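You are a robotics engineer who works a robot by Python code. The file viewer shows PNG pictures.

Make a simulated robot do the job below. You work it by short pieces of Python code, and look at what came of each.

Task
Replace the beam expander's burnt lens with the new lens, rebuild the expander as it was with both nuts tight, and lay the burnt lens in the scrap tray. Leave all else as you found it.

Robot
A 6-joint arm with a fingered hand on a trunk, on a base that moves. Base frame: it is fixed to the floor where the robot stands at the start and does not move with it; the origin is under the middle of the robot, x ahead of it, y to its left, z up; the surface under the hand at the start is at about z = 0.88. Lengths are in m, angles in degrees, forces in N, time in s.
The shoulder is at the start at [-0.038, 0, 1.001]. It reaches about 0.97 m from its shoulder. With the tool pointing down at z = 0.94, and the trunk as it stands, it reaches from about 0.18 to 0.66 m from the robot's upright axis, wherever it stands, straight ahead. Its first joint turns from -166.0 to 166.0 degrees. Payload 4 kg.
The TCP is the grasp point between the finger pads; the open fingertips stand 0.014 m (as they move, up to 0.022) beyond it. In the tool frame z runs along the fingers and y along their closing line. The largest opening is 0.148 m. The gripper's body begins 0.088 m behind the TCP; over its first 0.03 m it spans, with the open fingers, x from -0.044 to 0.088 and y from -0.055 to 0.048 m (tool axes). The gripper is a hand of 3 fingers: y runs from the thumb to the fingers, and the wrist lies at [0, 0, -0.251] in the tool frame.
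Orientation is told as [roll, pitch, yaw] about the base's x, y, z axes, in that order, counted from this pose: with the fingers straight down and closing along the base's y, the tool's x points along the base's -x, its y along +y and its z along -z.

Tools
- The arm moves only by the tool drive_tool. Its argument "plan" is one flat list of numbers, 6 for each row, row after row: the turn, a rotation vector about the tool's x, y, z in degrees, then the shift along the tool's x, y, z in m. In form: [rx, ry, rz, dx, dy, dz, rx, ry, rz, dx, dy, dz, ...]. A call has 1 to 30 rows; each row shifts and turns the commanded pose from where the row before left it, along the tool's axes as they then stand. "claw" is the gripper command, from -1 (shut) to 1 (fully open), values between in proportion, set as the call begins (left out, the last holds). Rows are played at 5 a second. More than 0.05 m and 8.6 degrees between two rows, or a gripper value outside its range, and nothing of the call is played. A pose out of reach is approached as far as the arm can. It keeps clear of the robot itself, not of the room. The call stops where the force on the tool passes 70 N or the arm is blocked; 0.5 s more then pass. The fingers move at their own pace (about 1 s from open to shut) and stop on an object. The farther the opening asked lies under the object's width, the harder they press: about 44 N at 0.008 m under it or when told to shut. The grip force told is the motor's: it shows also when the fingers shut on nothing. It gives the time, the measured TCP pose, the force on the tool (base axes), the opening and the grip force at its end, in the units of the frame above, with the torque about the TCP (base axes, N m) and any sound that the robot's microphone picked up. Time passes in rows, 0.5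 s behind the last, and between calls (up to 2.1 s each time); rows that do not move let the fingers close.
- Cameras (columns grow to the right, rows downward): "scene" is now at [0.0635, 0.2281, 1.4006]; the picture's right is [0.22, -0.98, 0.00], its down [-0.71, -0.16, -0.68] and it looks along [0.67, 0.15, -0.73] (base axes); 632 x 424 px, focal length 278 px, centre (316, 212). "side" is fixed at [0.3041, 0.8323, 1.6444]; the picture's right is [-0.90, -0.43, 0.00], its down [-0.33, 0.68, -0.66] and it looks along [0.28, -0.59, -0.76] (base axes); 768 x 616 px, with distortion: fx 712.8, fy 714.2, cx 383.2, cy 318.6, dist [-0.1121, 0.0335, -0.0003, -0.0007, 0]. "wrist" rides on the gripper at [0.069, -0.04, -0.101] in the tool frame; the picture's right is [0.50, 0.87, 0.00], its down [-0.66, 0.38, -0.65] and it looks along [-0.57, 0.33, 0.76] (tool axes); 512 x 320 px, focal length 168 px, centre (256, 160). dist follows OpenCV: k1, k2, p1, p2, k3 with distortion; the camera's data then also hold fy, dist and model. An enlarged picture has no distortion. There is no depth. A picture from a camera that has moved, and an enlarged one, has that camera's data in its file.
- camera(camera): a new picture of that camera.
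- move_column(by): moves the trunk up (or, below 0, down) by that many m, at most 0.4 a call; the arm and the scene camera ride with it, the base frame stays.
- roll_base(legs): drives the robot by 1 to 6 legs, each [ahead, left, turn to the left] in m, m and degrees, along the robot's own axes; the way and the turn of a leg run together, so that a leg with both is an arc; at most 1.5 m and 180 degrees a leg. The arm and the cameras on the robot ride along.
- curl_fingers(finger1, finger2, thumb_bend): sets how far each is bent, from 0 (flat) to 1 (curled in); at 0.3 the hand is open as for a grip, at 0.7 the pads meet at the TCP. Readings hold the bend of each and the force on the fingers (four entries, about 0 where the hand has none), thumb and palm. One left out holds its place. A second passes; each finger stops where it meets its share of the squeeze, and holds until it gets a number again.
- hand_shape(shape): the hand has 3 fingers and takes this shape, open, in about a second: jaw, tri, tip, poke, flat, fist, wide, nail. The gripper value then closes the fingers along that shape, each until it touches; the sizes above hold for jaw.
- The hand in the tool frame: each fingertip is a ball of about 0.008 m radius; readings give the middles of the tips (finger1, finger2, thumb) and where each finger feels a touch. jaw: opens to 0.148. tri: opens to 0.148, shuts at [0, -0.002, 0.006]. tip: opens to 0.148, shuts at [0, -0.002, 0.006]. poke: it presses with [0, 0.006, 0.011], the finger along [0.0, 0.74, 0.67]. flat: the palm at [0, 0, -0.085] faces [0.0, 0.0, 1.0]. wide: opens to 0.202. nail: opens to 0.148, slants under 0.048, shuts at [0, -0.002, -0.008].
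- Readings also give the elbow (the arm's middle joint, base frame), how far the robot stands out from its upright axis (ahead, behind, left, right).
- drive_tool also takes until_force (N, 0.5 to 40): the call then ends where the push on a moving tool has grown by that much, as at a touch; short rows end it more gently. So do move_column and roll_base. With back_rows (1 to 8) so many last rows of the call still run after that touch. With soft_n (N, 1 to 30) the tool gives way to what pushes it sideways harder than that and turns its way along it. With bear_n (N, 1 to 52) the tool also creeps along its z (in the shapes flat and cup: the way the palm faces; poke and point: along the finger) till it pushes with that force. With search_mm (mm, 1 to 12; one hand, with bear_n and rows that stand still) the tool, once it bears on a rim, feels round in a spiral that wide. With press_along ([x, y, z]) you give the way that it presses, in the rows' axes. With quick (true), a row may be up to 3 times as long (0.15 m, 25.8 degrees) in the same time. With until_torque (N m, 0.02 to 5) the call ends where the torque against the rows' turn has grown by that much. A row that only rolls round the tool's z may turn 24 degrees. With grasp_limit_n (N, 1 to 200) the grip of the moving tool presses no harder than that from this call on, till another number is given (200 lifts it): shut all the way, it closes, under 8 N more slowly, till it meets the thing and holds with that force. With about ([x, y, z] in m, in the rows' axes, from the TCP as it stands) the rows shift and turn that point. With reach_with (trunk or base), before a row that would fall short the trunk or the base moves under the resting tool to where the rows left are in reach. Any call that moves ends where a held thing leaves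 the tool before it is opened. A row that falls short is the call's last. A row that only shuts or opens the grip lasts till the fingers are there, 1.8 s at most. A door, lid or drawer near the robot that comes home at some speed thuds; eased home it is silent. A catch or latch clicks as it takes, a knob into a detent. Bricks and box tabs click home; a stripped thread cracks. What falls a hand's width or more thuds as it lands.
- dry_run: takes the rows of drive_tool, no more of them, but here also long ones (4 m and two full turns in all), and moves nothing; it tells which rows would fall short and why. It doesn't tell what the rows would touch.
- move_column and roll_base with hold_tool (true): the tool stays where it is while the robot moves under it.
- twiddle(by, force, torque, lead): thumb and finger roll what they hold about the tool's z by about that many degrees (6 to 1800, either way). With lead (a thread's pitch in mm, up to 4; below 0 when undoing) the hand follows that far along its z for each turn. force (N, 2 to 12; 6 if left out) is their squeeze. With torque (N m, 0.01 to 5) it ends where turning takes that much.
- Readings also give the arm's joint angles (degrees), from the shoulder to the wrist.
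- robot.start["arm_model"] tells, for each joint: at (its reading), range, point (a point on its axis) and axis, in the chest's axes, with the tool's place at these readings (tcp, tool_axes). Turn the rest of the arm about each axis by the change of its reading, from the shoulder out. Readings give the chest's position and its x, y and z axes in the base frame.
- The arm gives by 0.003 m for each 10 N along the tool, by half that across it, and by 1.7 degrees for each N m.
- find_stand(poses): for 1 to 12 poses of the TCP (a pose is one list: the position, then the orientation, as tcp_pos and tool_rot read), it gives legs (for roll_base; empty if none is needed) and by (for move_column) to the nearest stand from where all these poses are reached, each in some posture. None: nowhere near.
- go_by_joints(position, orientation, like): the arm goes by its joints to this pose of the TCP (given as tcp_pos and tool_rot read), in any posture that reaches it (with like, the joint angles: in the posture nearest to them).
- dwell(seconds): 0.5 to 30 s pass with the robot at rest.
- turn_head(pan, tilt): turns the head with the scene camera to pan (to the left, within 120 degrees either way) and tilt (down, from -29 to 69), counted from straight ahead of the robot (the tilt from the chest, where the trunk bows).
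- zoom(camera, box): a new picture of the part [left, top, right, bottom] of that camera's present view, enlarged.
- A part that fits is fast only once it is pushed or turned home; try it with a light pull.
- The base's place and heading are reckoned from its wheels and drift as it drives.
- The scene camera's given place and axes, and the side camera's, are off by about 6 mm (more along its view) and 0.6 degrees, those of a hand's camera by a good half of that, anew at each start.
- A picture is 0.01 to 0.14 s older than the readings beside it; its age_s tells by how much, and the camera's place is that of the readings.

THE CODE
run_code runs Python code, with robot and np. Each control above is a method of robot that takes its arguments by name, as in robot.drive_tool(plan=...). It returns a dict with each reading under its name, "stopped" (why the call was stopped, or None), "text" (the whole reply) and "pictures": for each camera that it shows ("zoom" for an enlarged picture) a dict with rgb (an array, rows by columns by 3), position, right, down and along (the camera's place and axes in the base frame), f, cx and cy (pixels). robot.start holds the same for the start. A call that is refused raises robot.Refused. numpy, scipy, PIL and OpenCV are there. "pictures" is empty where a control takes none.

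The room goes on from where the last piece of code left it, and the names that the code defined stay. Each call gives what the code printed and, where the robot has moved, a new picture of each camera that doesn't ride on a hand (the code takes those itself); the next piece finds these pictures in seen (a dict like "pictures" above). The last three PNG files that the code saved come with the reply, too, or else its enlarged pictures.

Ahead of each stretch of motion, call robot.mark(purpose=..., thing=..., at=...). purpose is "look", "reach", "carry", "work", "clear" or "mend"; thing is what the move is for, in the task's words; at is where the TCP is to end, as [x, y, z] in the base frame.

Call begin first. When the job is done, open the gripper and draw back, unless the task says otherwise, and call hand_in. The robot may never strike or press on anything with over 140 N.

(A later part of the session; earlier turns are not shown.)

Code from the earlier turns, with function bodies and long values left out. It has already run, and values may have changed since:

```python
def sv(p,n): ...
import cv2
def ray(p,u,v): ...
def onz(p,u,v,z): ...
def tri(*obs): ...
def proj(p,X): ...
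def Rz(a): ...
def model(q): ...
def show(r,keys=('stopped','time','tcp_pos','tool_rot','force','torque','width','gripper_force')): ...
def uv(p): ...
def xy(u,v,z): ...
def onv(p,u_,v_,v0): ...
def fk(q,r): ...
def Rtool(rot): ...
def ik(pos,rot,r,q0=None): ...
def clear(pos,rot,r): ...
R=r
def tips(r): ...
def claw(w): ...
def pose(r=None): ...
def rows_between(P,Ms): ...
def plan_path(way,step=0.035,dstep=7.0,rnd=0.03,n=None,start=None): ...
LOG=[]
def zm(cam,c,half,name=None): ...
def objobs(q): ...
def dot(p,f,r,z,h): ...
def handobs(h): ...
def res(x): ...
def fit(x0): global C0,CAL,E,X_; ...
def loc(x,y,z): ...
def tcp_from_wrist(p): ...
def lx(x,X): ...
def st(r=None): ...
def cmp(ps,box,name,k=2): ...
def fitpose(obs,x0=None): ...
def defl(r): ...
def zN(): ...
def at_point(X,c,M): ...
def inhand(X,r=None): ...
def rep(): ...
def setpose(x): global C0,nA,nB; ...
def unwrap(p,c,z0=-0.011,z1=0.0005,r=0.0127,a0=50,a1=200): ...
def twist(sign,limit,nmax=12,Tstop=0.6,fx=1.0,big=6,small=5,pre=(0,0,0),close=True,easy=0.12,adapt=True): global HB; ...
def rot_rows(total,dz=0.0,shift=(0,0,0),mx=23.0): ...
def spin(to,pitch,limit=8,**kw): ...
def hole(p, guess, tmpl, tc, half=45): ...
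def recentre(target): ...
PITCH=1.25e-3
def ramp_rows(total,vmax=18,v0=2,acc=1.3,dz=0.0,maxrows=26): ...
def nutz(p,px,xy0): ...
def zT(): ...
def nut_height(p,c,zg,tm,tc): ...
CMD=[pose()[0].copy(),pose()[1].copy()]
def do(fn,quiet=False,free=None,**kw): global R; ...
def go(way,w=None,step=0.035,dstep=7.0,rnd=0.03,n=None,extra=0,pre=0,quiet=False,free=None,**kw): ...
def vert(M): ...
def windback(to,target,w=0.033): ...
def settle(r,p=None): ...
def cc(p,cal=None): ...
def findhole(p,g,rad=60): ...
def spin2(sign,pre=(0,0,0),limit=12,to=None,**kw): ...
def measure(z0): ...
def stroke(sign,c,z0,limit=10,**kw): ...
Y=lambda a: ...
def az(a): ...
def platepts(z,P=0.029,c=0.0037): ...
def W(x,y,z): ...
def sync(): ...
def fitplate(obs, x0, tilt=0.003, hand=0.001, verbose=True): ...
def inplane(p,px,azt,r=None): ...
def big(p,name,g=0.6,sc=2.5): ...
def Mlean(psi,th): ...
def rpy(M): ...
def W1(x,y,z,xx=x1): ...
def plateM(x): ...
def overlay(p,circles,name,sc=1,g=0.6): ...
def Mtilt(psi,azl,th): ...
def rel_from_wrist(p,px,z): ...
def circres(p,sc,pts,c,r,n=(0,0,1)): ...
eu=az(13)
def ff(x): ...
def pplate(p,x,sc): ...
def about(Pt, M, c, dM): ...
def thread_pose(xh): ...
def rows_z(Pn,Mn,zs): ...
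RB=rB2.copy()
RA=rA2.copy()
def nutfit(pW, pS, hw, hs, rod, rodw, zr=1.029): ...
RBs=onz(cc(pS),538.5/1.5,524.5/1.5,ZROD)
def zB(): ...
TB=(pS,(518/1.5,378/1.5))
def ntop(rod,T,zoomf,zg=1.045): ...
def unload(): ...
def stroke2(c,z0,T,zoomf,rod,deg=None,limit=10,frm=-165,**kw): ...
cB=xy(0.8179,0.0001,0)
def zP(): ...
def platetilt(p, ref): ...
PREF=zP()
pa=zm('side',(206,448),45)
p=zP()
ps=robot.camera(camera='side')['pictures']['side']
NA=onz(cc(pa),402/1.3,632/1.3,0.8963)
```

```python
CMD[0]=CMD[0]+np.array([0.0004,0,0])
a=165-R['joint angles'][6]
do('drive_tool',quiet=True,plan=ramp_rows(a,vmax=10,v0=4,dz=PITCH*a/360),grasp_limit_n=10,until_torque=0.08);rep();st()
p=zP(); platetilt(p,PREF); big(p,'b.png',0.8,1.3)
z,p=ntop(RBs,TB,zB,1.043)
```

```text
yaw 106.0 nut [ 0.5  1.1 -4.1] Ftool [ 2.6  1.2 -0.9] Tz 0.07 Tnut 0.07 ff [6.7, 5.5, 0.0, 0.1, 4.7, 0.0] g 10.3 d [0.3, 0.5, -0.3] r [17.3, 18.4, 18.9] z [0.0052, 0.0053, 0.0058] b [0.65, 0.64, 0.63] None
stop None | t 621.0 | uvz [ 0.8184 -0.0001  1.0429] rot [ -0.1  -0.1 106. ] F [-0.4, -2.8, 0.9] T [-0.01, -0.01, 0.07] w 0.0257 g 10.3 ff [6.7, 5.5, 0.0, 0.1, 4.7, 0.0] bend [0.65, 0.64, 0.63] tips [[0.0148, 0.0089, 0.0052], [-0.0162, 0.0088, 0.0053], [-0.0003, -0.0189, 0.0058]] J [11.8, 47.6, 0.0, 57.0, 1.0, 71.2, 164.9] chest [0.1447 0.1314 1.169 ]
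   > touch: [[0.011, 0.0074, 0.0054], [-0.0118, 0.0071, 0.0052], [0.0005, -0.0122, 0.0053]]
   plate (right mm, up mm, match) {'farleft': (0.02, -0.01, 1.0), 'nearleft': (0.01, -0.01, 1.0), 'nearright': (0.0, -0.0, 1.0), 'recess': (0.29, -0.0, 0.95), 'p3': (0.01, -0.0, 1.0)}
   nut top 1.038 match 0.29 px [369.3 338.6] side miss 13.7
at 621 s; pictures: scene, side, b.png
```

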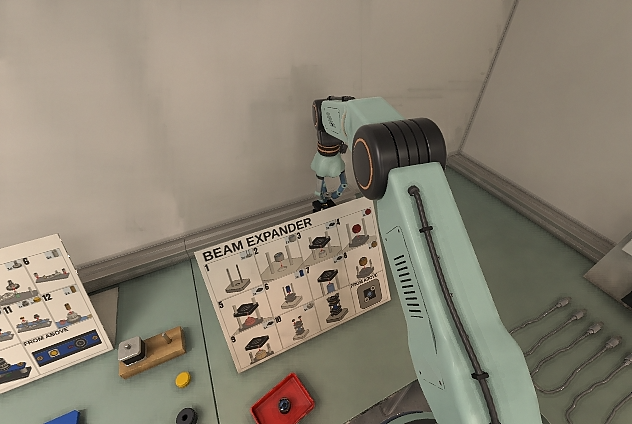

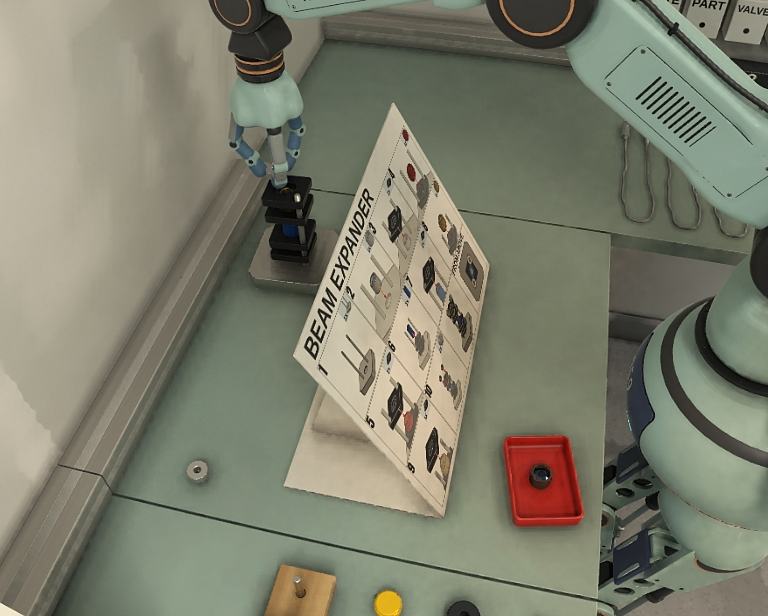

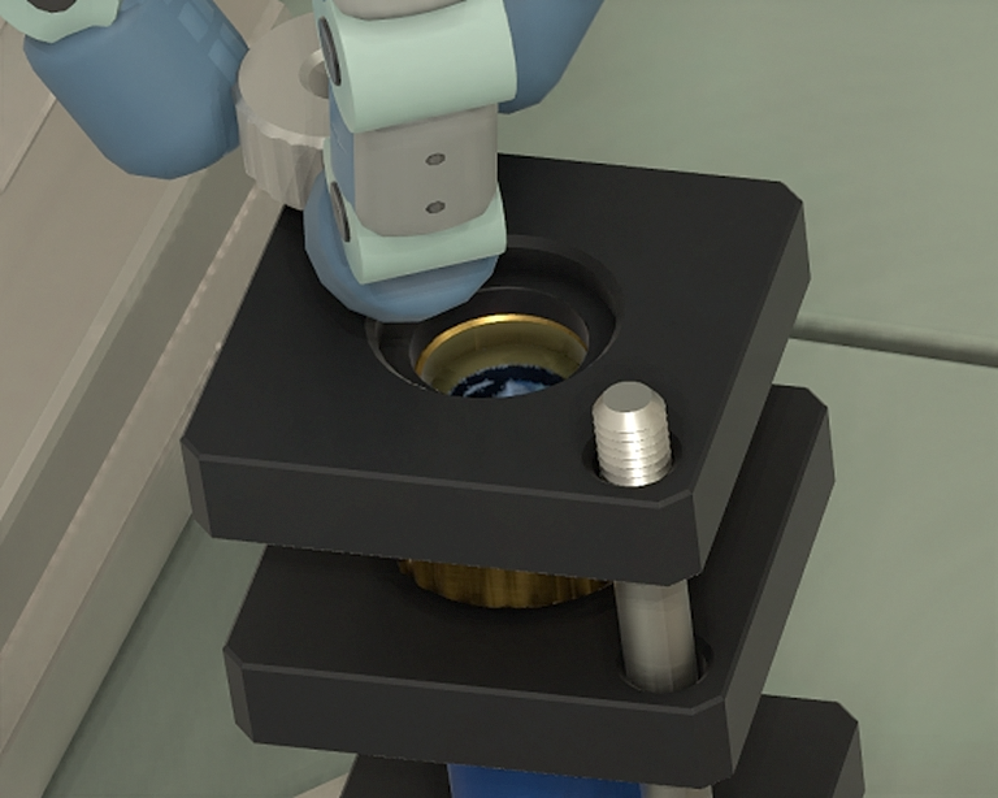

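```python
robot.mark(purpose='clear',thing='first nut',at=[float(x) for x in xy(0.8178,-0.0003,1.064)])
unload()
P0=CMD[0].copy()
go([(xy(0.8178,-0.0003,1.064),Y(112))],w=0.04,pre=3,n=4,step=0.012)
NUT=NA.copy()
robot.mark(purpose='reach',thing='second nut',at=[float(x) for x in np.r_[NA[:2],0.8966]])
go([(xy(0.812,0.13,1.066),Y(160)),(xy(0.80,0.34,1.0),Y(232)),(np.r_[NA[:2],0.927],Y(256))],w=0.04,n=26,rnd=0.05)
Wm=zm('wrist',(252,170),80);big(Wm,'a.png',0.8,1.6)
pa=zm('side',(197,462),45); big(pa,'b.png',0.8,1.0)
print(proj(cc(Wm),NA)*1.6)
```

```text
stop None | t 623.3 | uvz [ 0.8173 -0.0001  1.0654] rot [ -0.2  -0.1 111.9] F [-0.8, 1.0, 0.4] T [0.0, -0.01, 0.05] w 0.0393 g 0.1 ff [0.1, 0.0, 0.1, 0.1, 0.0, 0.0] bend [0.59, 0.59, 0.59] tips [[0.0243, 0.0146, 0.0053], [-0.0253, 0.0137, 0.0064], [-0.0002, -0.0269, 0.006]] J [11.9, 46.4, 0.0, 55.7, 1.1, 73.6, 158.9] chest [0.1446 0.1317 1.1691]
stop None | t 628.9 | uvz [0.7991 0.3879 0.9282] rot [  -0.2    0.2 -104.2] F [0.5, -0.3, 0.9] T [0.03, -0.01, -0.02] w 0.0393 g 0.2 ff [0.0, 0.0, 0.0, 0.0, 0.1, 0.0] bend [0.59, 0.59, 0.59] tips [[0.0243, 0.0146, 0.0053], [-0.0253, 0.0137, 0.0064], [-0.0002, -0.0269, 0.006]] J [-22.2, 59.0, 0.0, 54.3, -1.5, 62.7, 50.1] chest [0.1448 0.1318 1.1691]
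[[409.2179  54.4249]]
at 629 s; pictures: scene, side, a.png, b.png
```

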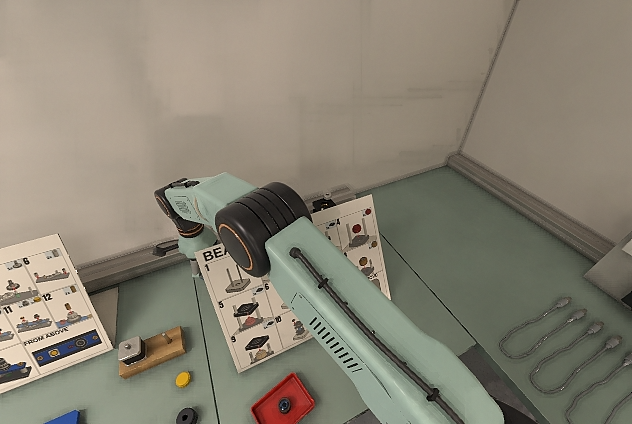

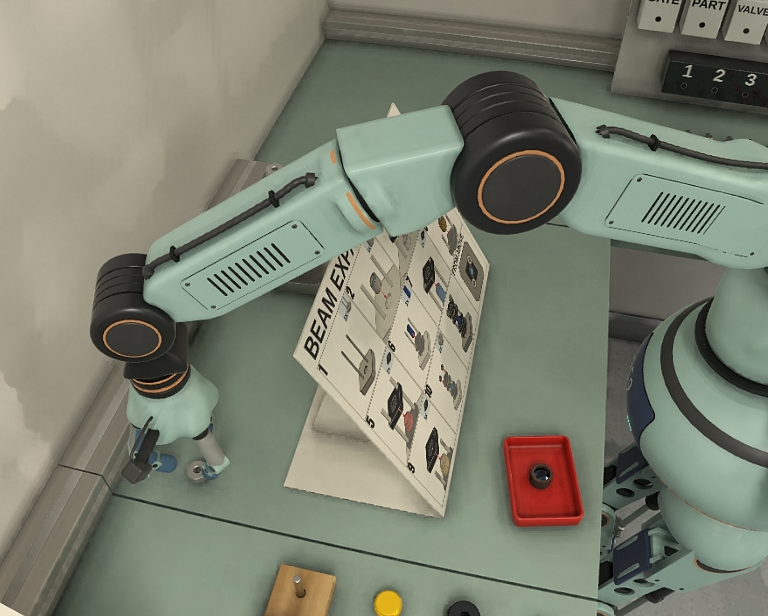

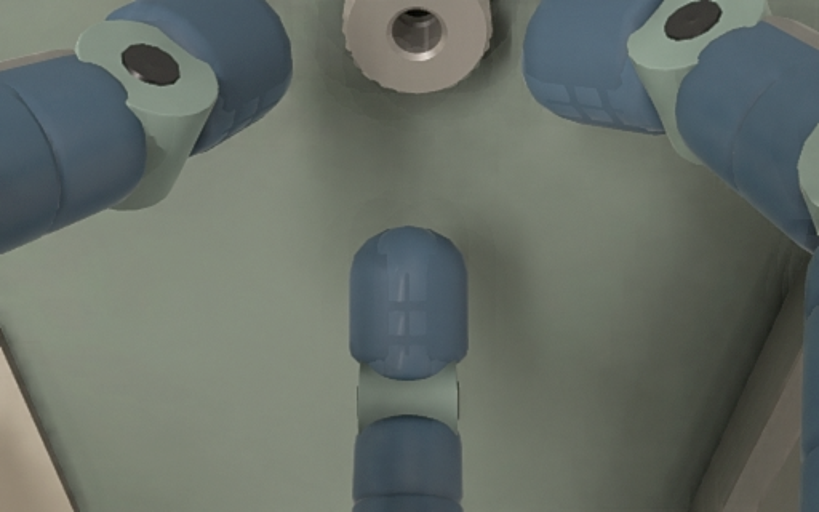

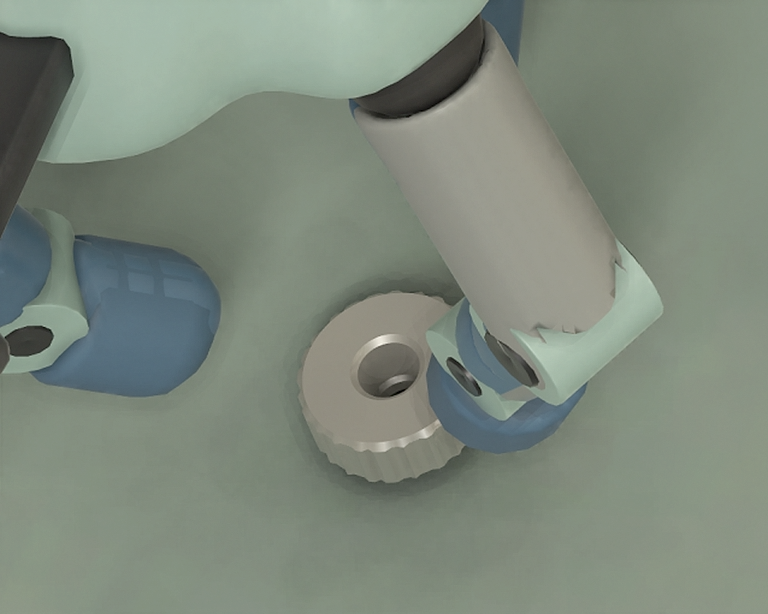

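```python
Wm=zm('wrist',(252,120),64);big(Wm,'a.png',0.8,1.6)
p0=zm('wrist',(252,170),80)
for z in (0.894,0.896,0.898):
    print(z,uv(onz(cc(p0),417/1.6,35/1.6,z)),uv(onz(cc(pa),388,366,z)))
overlay(Wm,[(np.r_[onz(cc(p0),417/1.6,35/1.6,0.896)],0.0125,'red'),(np.r_[NA],0.0125,'yellow')],'b.png',sc=1.6,g=0.8)
```

```text
0.894 [0.8003 0.3902 0.894 ] [0.8    0.3864 0.894 ]
0.896 [0.8003 0.3913 0.896 ] [0.7991 0.3874 0.896 ]
0.898 [0.8003 0.3925 0.898 ] [0.7983 0.3883 0.898 ]
at 629 s; pictures: a.png, b.png
```

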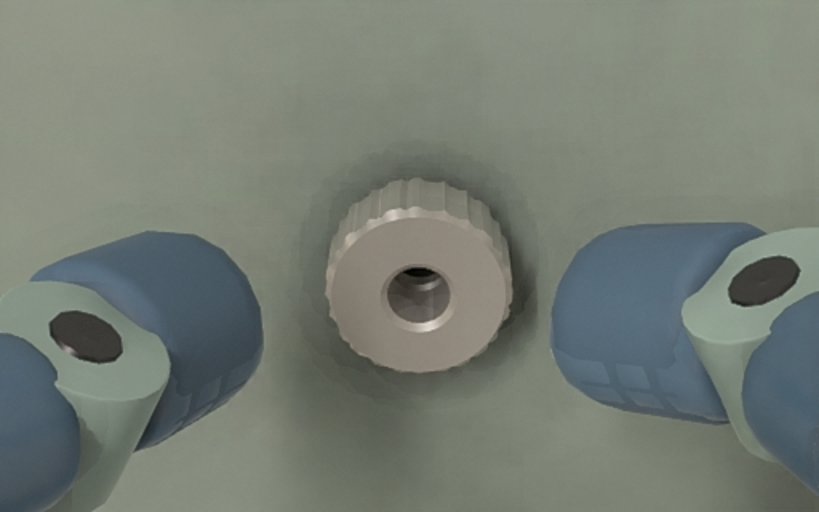

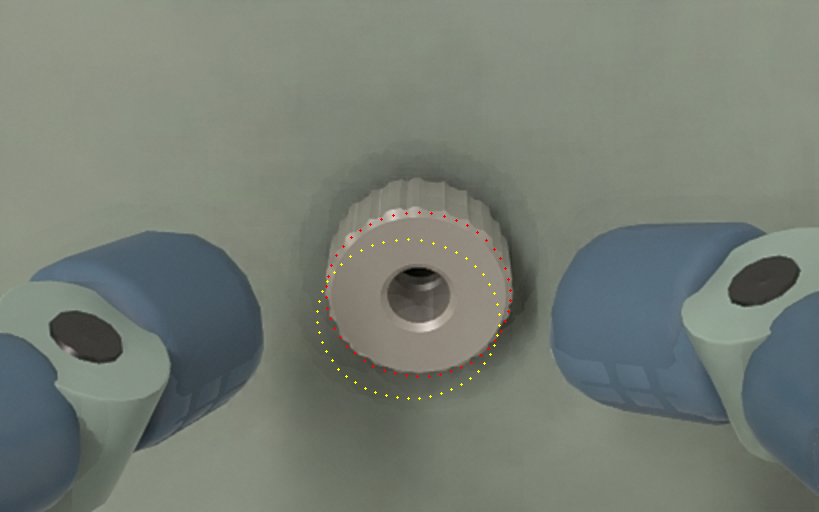

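```python
NA=xy(0.8003,0.3911,0.896);NUT=NA.copy()
go([(np.r_[NA[:2]+0*eu[:2],0.912],Y(256)),(np.r_[NA[:2],0.8962],Y(256))],w=0.04,n=6,rnd=0.006)
Wm=zm('wrist',(252,150),64);big(Wm,'a.png',0.8,1.6)
h,sc=findhole(Wm,(256,166),45);print(h,sc,inhand(onz(cc(Wm),*h,0.896))*1000)
pa=zm('side',(197,462),45); big(pa,'b.png',0.8,1.0)
```

```text
stop None | t 630.5 | uvz [0.8003 0.3918 0.8971] rot [  -0.1    0.2 -104.2] F [0.0, 0.6, -0.5] T [0.0, 0.02, 0.02] w 0.0393 g 0.1 ff [0.0, 0.0, 0.0, 0.0, 0.0, 0.1] bend [0.59, 0.59, 0.59] tips [[0.0243, 0.0146, 0.0053], [-0.0253, 0.0137, 0.0064], [-0.0002, -0.0269, 0.006]] J [-22.4, 62.2, 0.0, 53.2, -1.6, 60.6, 50.4] chest [0.1446 0.1317 1.1691]
(np.int64(250), np.int64(158)) 0.56 [ 1.7343 -1.3699  1.1428]
at 631 s; pictures: scene, side, a.png, b.png
```

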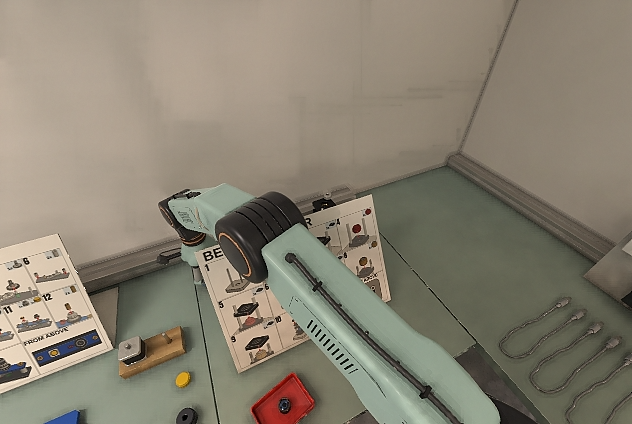

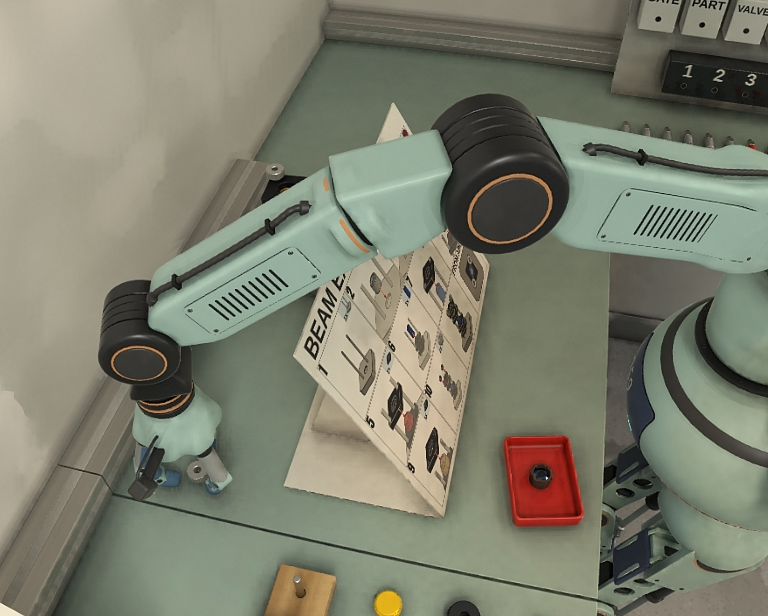

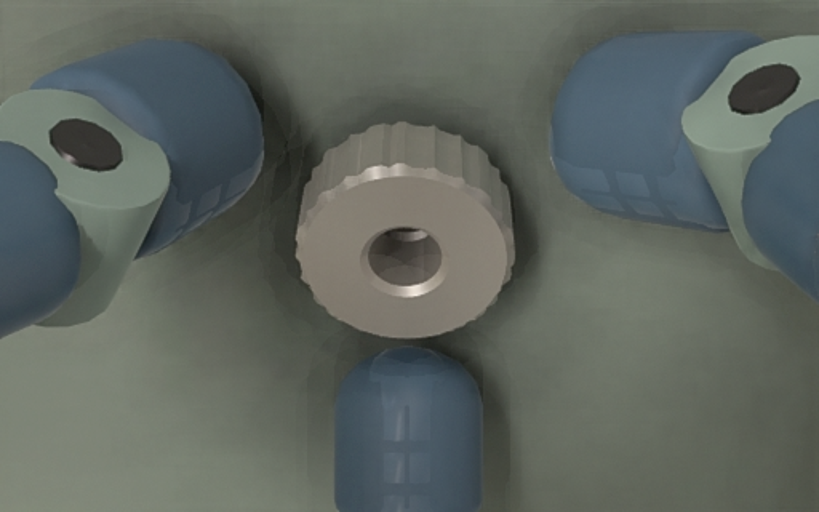

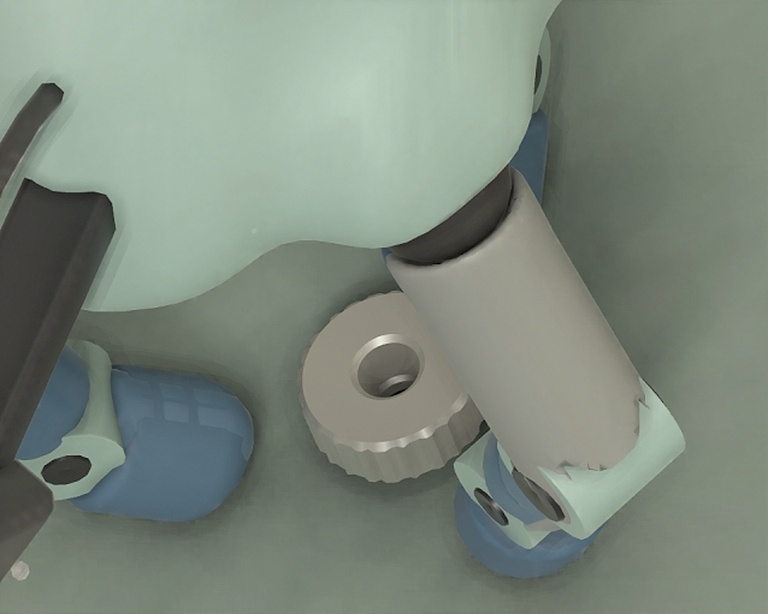

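```python
q=inhand(onz(cc(Wm),252.5,163,0.896));print(q*1000)
do('drive_tool',plan=[0,0,0,float(0.5*q[0]),float(0.5*q[1]),0.0003]+[0.0]*24,claw=claw(0.012),grasp_limit_n=10);rep()
Wm=zm('wrist',(252,150),64);big(Wm,'a.png',0.8,1.6)
h,sc=findhole(Wm,(256,166),45);print(h,sc,inhand(onz(cc(Wm),*h,0.896))*1000)
print(uv(RA),uv(RB),uv(RBs))
```

```text
[ 0.9585 -0.4134  1.1375]
stop None | t 632.1 | uvz [0.8    0.3917 0.897 ] rot [  -0.1    0.2 -104.2] F [0.1, 0.3, 0.5] T [0.02, 0.02, -0.01] w 0.0218 g 9.9 ff [9.4, 9.6, 0.0, 0.0, 8.8, 0.0] bend [0.64, 0.64, 0.64] tips [[0.0157, 0.009, 0.0057], [-0.0161, 0.0086, 0.0057], [0.0, -0.0168, 0.0045]] J [-22.4, 62.2, 0.0, 53.3, -1.6, 60.6, 50.4] chest [0.1446 0.1317 1.1691]
   > mean force: [-0.04, 0.1, 0.16]
   > touch: [[0.0116, 0.0072, 0.0065], [-0.0104, 0.0072, 0.0054], [0.0, -0.0118, 0.0052]]
yaw -104.2 nut [-0.4  0.5  1. ] Ftool [ 0.1 -0.1 -0.2] Tz -0.01 Tnut -0.01 ff [9.4, 9.6, 0.0, 0.0, 8.8, 0.0] g 9.9 d [-0.1, 0.6, 0.0] r [18.1, 18.3, 16.8] z [0.0057, 0.0057, 0.0045] b [0.64, 0.64, 0.64] None
(np.int64(255), np.int64(162)) 0.54 [ 1.4972 -0.1835  0.9862]
[0.7727 0.0381 1.0357] [ 0.8172 -0.0005  1.0357] [ 0.8173 -0.0006  1.0357]
at 632 s; pictures: scene, side, a.png
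```

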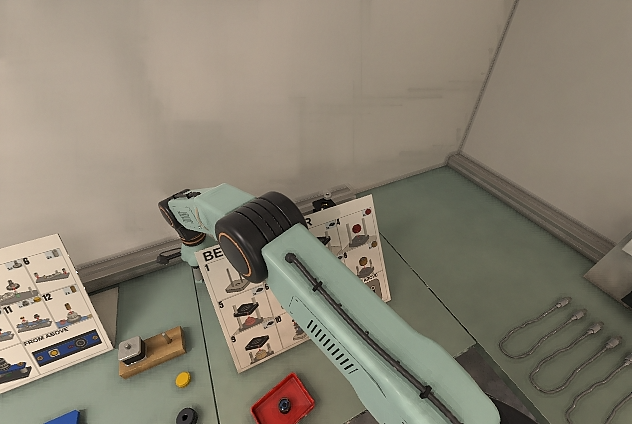

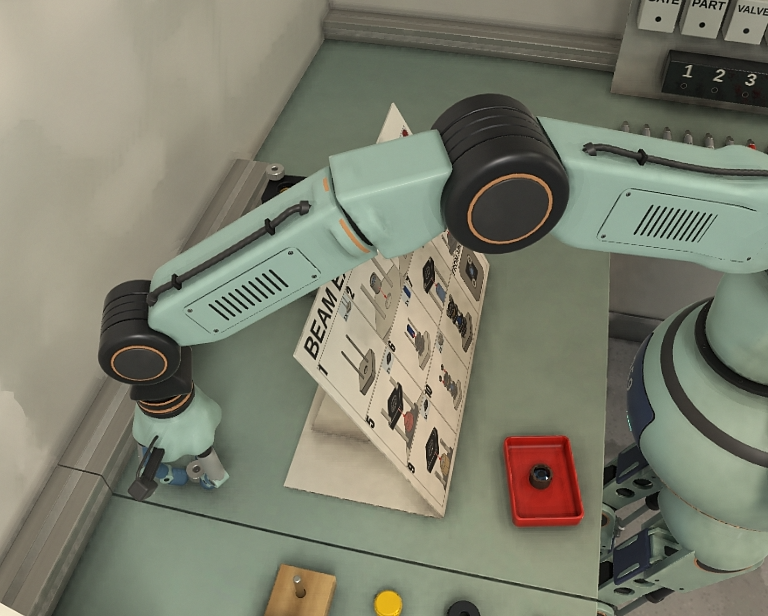

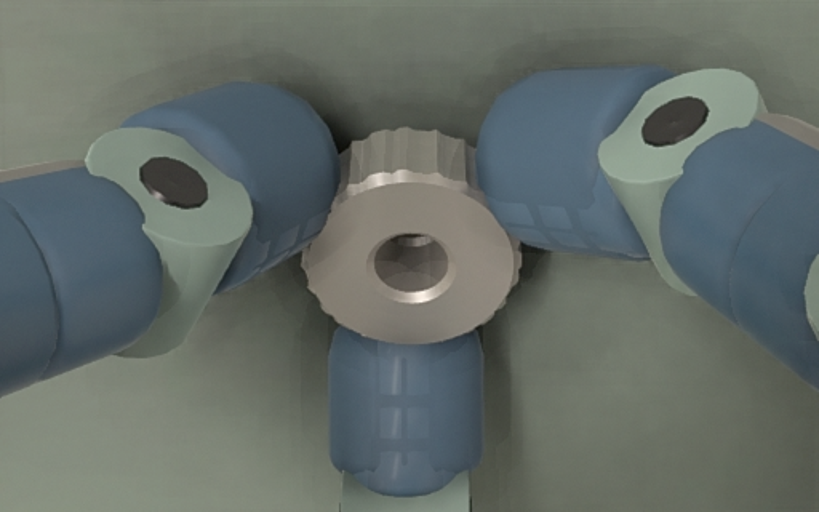

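```python
NUT=RA.copy()
robot.mark(purpose='carry',thing='second nut',at=[float(x) for x in np.r_[RA[:2],1.047]])
P0=CMD[0].copy()
go([(P0+np.array([0,0,0.04]),Y(262)),(xy(0.797,0.30,1.03),Y(315)),(xy(0.782,0.12,1.075),Y(372)),(np.r_[RA[:2],1.074],Y(392)),(np.r_[RA[:2],1.060],Y(396))],n=28,rnd=0.025)
def zA(): return zm('side',(298,188),24)
pS=zA();big(pS,'a.png',0.8,1.5)
pW=zm('wrist',(252,140),64);big(pW,'b.png',0.8,2.5)
print(proj(cc(pS),np.array([RA,np.r_[RA[:2],1.059]]))*1.5, proj(cc(pW),np.array([np.r_[RA[:2],1.027],RA,np.r_[RA[:2],1.059]]))*2.5)
```

```text
stop None | t 638.0 | uvz [0.773  0.0377 1.0606] rot [ 0.1  0.1 36.2] F [0.5, 0.0, -0.2] T [0.01, -0.01, 0.01] w 0.0219 g 10.0 ff [9.2, 9.2, 0.1, 0.0, 8.3, 0.0] bend [0.64, 0.64, 0.64] tips [[0.0157, 0.009, 0.0057], [-0.0161, 0.0086, 0.0057], [-0.0002, -0.0169, 0.0043]] J [9.2, 37.5, 0.0, 73.2, 0.8, 65.3, -122.7] chest [0.1447 0.1317 1.1691]
   > touch: [[0.0107, 0.007, 0.0062], [-0.0109, 0.0071, 0.0055], [-0.0002, -0.012, 0.005]]
[[560.2032 607.6545]
 [522.2634 299.4776]] [[642.7596 293.4232]
 [641.0945 346.3337]
 [635.77   515.5178]]
at 638 s; pictures: scene, side, a.png, b.png
```

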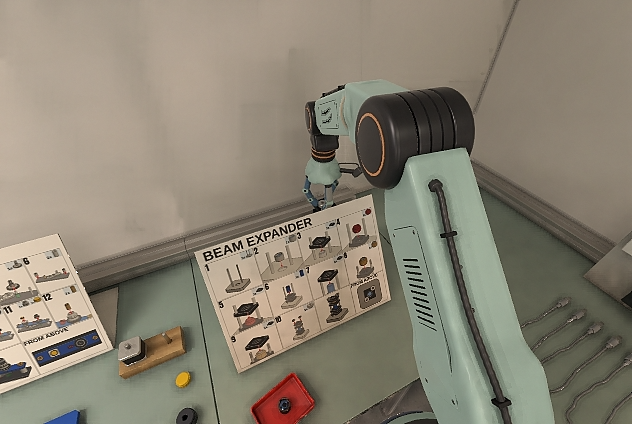

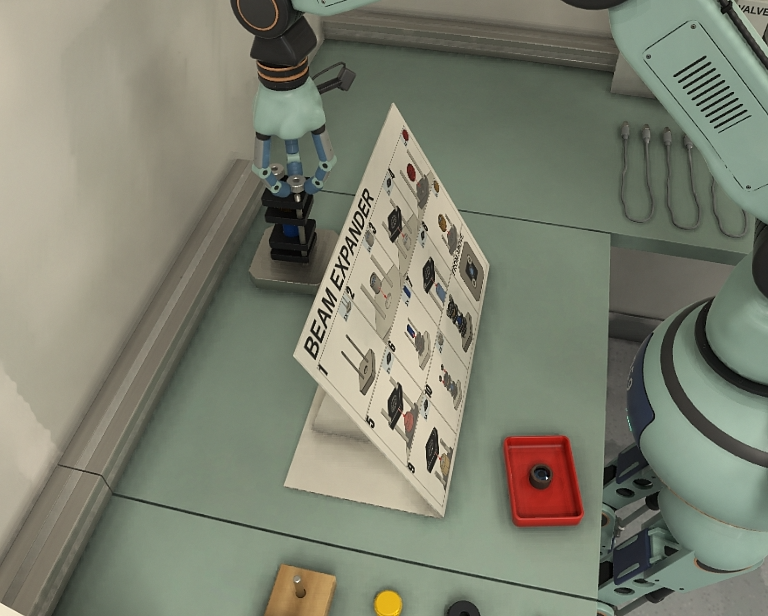

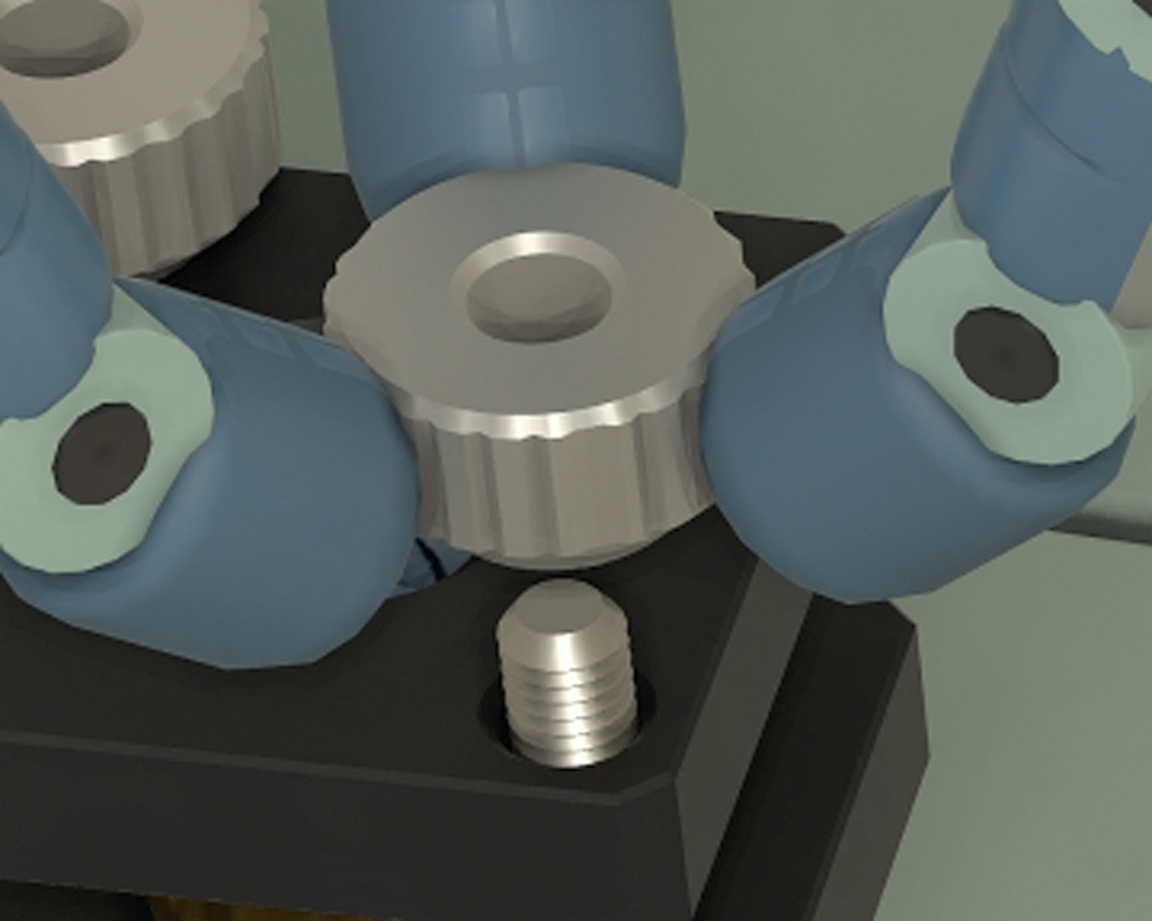

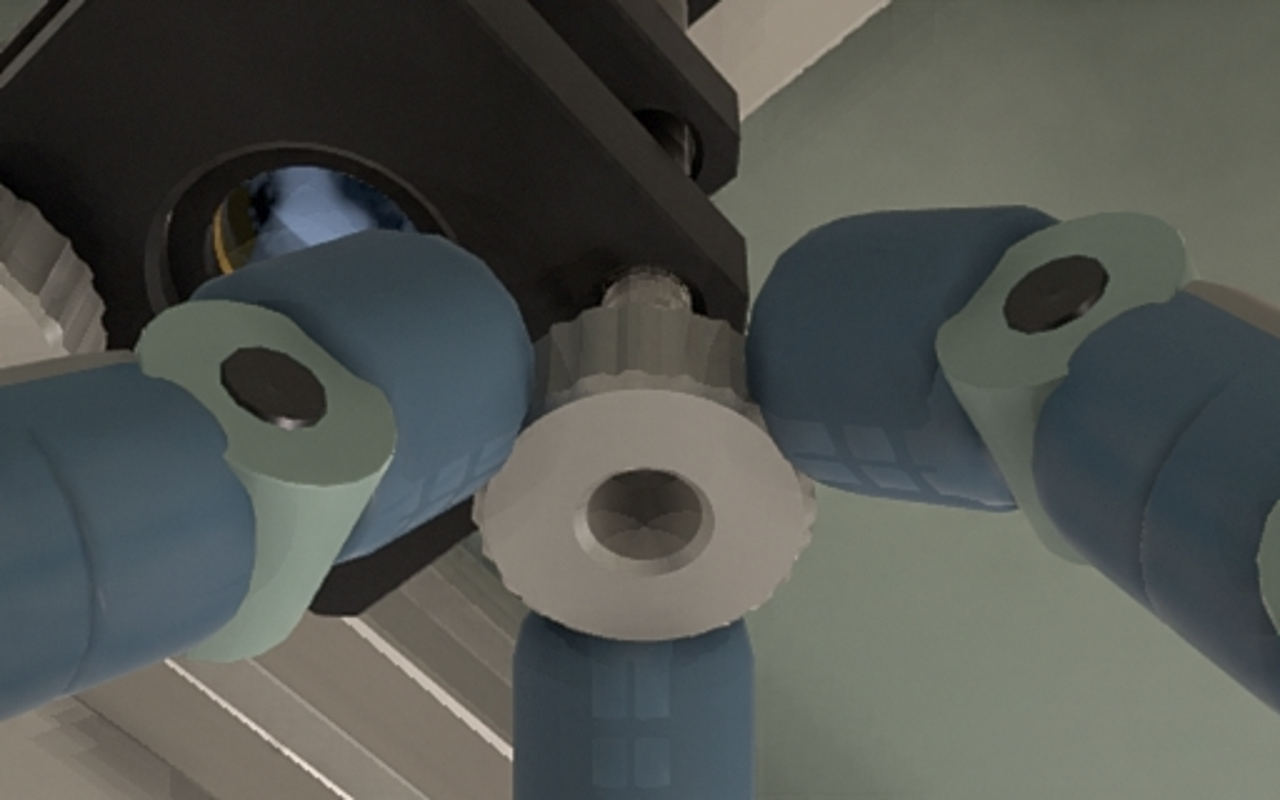

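```python
def fixrod(rod,p,px):
    q=onz(cc(p),(px[0]+0.5)/1.5,(px[1]+0.5)/1.5,rod[2]);return q
RAs=fixrod(RA,pS,(562,606.5));print(uv(RAs))
x=nutfit(pW,pS,np.array([644,520.]),np.array([538,288.]),RAs,(646.5,298))
print((x[:3]-RAs)*1000, uv(R['tcp_pos']), (x[:3]-np.array(R['tcp_pos']))*1000)
TA=(pS,(538/1.5,288/1.5))
print(TB[1])
```

```text
[0.7727 0.0379 1.0357]
nut [0.7719 0.0374 1.0595] off [ 0.0001 -0.0008 -0.0005] [ 0.1 -0.1 -0.1 -0.1 -0.2  0.1 -1.2 -0.8]
[-0.6369 -0.6328 23.7919] [0.773  0.0377 1.0606] [-1.0525 -0.5537 -1.1319]
(345.3333333333333, 252.0)
at 638 s; pictures: none, as the robot has not moved
```

```python
d=RAs-x[:3];d[2]=0
P0=CMD[0].copy()+d
PP=[CMD[0].copy()]+[P0-np.array([0,0,k]) for k in (0.002,0.005,0.007,0.008,0.009,0.010,0.011,0.012,0.0127,0.0134,0.0141,0.0148,0.0155)]
MM=[CMD[1]]*len(PP)
print(uv(PP[-1]))
do('drive_tool',plan=rows_between(PP,MM),until_force=2.5);rep()
pS=zA();big(pS,'a.png',0.8,1.5)
pW=zm('wrist',(252,140),64);big(pW,'b.png',0.8,2.0)
z,p=ntop(RAs,TA,zA,1.047)
```

```text
[0.7735 0.0385 1.0445]
stop stopped in row 13: the force on the tool changed by as much as was asked; the commanded pose now lies on the row's line, as far along as the tool got | t 641.2 | uvz [0.7729 0.0379 1.0484] rot [ 0.1 -0.  36.2] F [0.0, 0.1, 1.2] T [0.03, -0.04, 0.01] w 0.0218 g 9.7 ff [9.4, 9.4, 0.0, 0.1, 8.4, 0.0] bend [0.64, 0.64, 0.64] tips [[0.0157, 0.009, 0.0057], [-0.0161, 0.0086, 0.0057], [-0.0002, -0.0169, 0.0043]] J [9.1, 38.2, 0.0, 73.9, 0.8, 63.8, -122.5] chest [0.1422 0.1308 1.1691]
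   > touch: [[0.0112, 0.0073, 0.0058], [-0.0115, 0.0077, 0.006], [-0.0001, -0.0124, 0.0059]]
   > stopped in row 13: the force on the tool changed by as much as was asked; the commanded pose now lies on the row's line, as far along as the tool got
yaw 36.2 nut [ 0.1  0.2 12.7] Ftool [-0.1  0.1 -1.2] Tz 0.01 Tnut 0.01 ff [9.4, 9.4, 0.0, 0.1, 8.4, 0.0] g 9.7 d [-0.1, 0.6, -0.2] r [18.1, 18.3, 16.9] z [0.0057, 0.0057, 0.0043] b [0.64, 0.64, 0.64] stopped in row 13: the force on the tool changed by as much as was asked; the commanded pose now lies on the row's line, as far along as the tool got
   nut top 1.04675 match 0.99 px [361.7 307.3] side miss -1.1
at 641 s; pictures: scene, side, a.png, b.png
```

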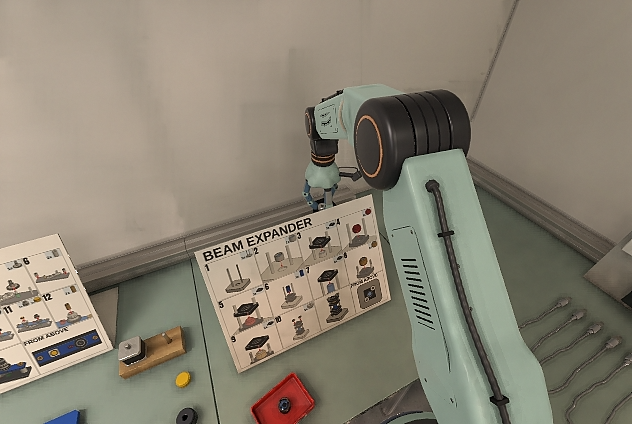

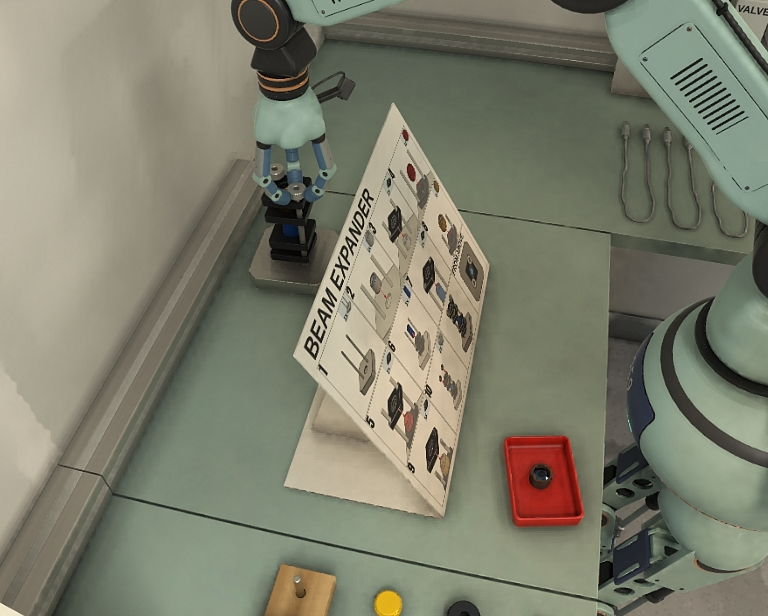

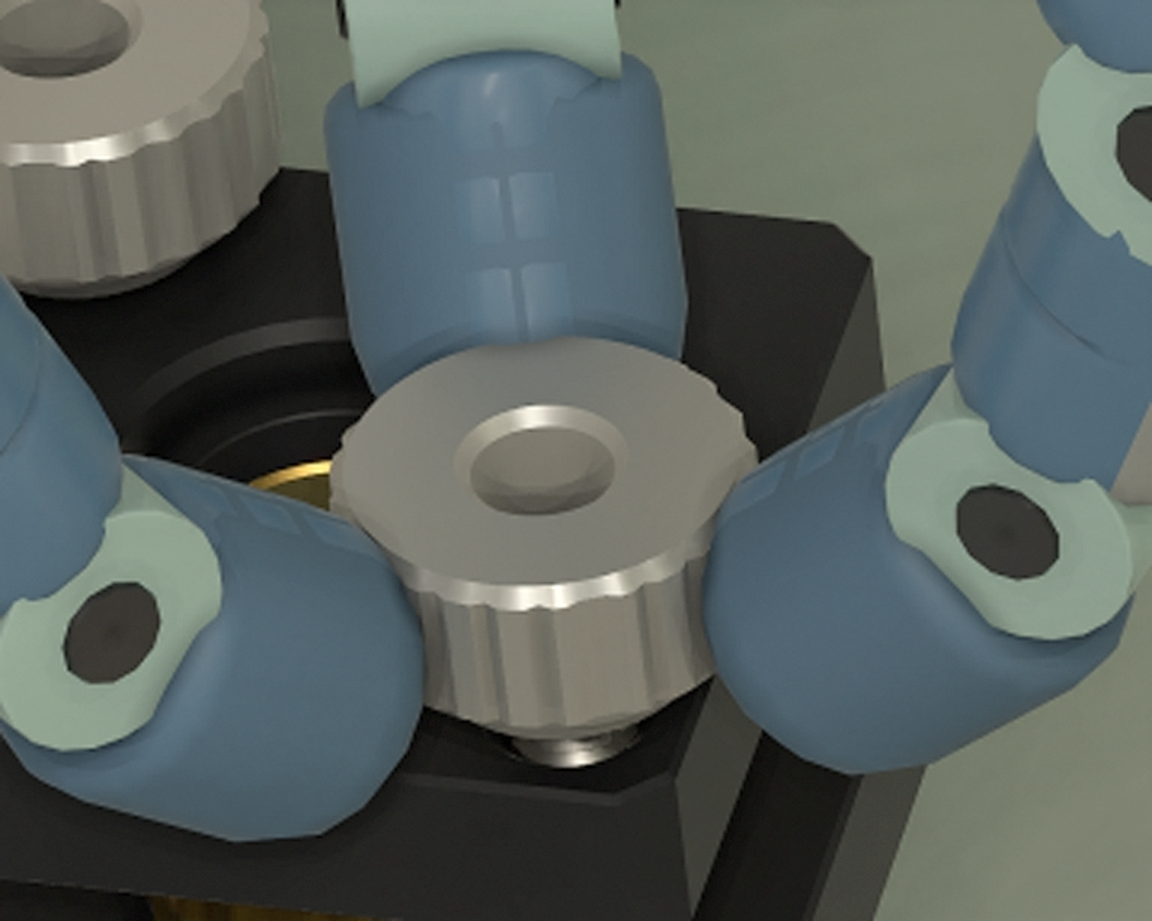

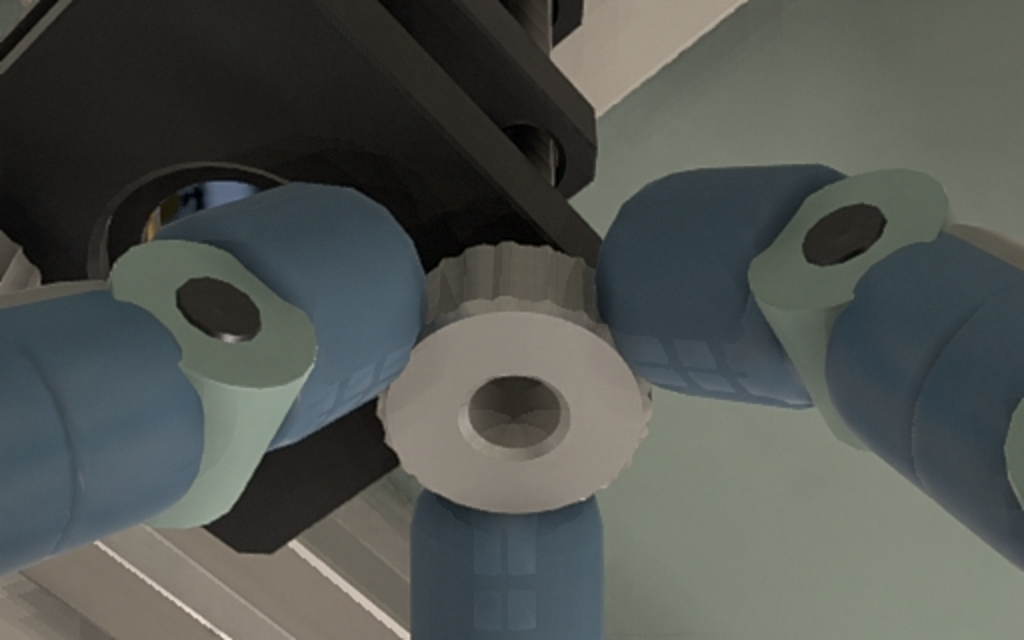

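```python
robot.mark(purpose='work',thing='second nut',at=[float(x) for x in np.r_[RA[:2],1.0435]])
a=165-R['joint angles'][6]
do('drive_tool',plan=[0,0,0,0,0,0.0005]+ramp_rows(a,vmax=20,v0=3,acc=1.35,dz=PITCH*a/360),until_torque=0.15);rep()
pS=zA();big(pS,'a.png',0.8,1.2)
pW=zm('wrist',(252,140),64);big(pW,'b.png',0.8,1.6)
p=zP(); platetilt(p,PREF)
```

```text
stop None | t 645.6 | uvz [0.7729 0.0385 1.0468] rot [ -0.   -0.1 108.6] F [0.1, 1.6, 2.5] T [0.0, 0.02, -0.02] w 0.0228 g 9.9 ff [9.3, 10.2, 0.0, 0.1, 8.4, 0.1] bend [0.65, 0.64, 0.64] tips [[0.0151, 0.0085, 0.0051], [-0.0165, 0.0076, 0.0063], [0.0, -0.0183, 0.0047]] J [9.1, 38.3, 0.0, 74.0, 0.9, 63.5, 165.0] chest [0.1422 0.1308 1.1692]
   > touch: [[0.0104, 0.0077, 0.0052], [-0.0118, 0.0059, 0.0054], [0.0003, -0.0115, 0.0053]]
yaw 108.6 nut [ 0.4  0.2 11.1] Ftool [-1.5 -0.6 -2.5] Tz -0.02 Tnut -0.02 ff [9.3, 10.2, 0.0, 0.1, 8.4, 0.1] g 9.9 d [-0.2, 1.7, 0.0] r [17.3, 18.2, 18.3] z [0.0051, 0.0063, 0.0047] b [0.65, 0.64, 0.64] None
   plate (right mm, up mm, match) {'farleft': (0.0, 0.0, 1.0), 'nearleft': (0.11, -2.38, 0.48), 'nearright': (-1.38, -4.81, -0.16), 'recess': (-2.77, 5.09, 0.29), 'p3': (-0.0, -0.0, 1.0)}
at 646 s; pictures: scene, side, a.png, b.png
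```

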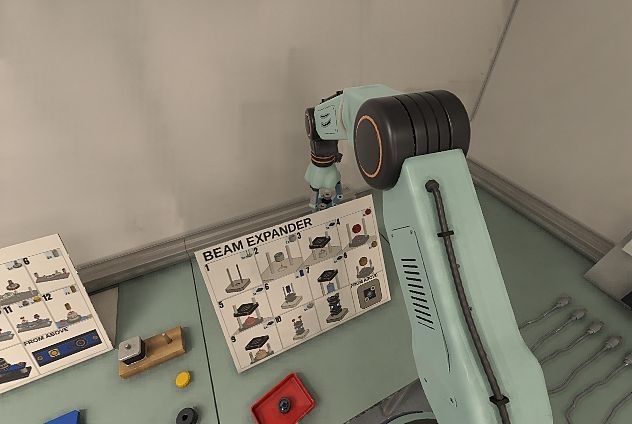

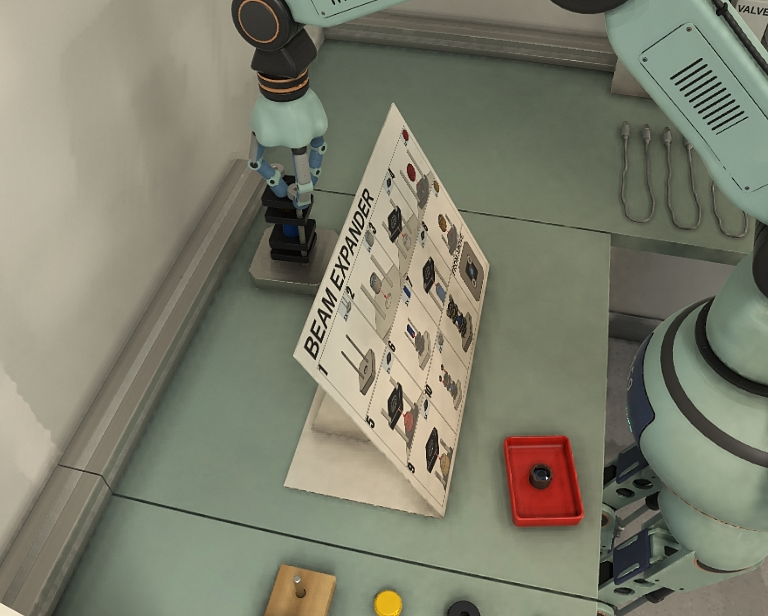

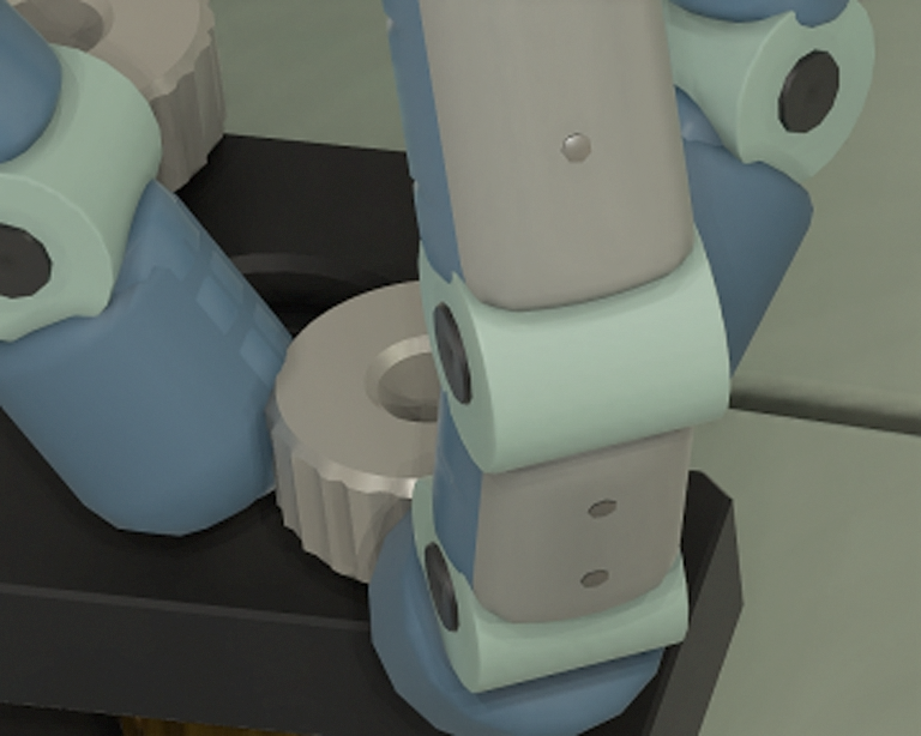

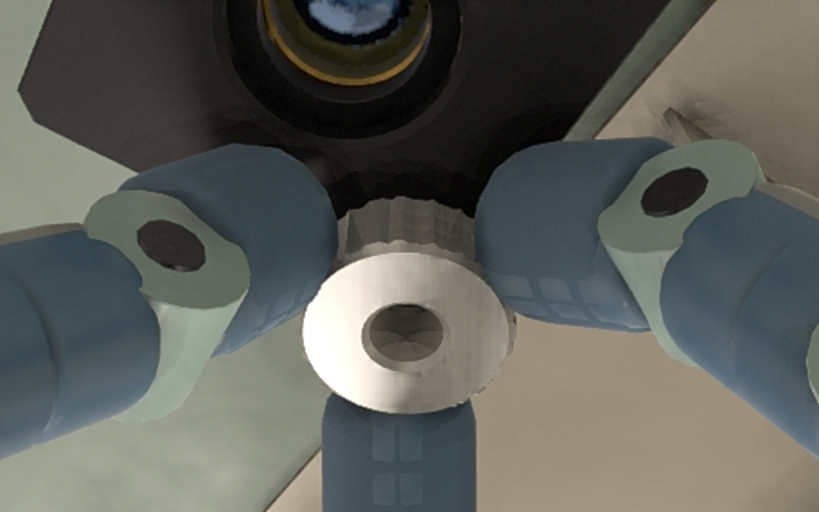

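```python
unload()
CA=xy(0.7731,0.0383,0)
stroke2(CA,1.0458,TA,zA,RAs,until_torque=0.12)
pW=zm('wrist',(252,140),64);big(pW,'b.png',0.8,1.6)
```

```text
nut top 1.0458 match 0.96 px [361.7 315.7] side miss -2.1
   before grip (np.int64(259), np.int64(167)) 1.14 [ 1.7  0.6 -0.3] [0.0, 0.1, 0.0, 0.0, 0.1, 0.0] [0.7733 0.039  1.0461]
yaw 108.8 nut [-0.2  0.2  8.4] Ftool [-0.2 -0.9 -0.6] Tz 0.03 Tnut 0.03 ff [7.9, 7.8, 0.1, 0.1, 6.6, 0.0] g 10.4 d [0.2, 0.7, -0.1] r [17.5, 18.4, 17.9] z [0.0052, 0.0044, 0.0056] b [0.65, 0.64, 0.63] None
   tcp [0.773  0.0379 1.0441] F [0.8, 0.5, 0.6] J7 165.1
at 656 s; pictures: scene, side, s0.png, b.png
```

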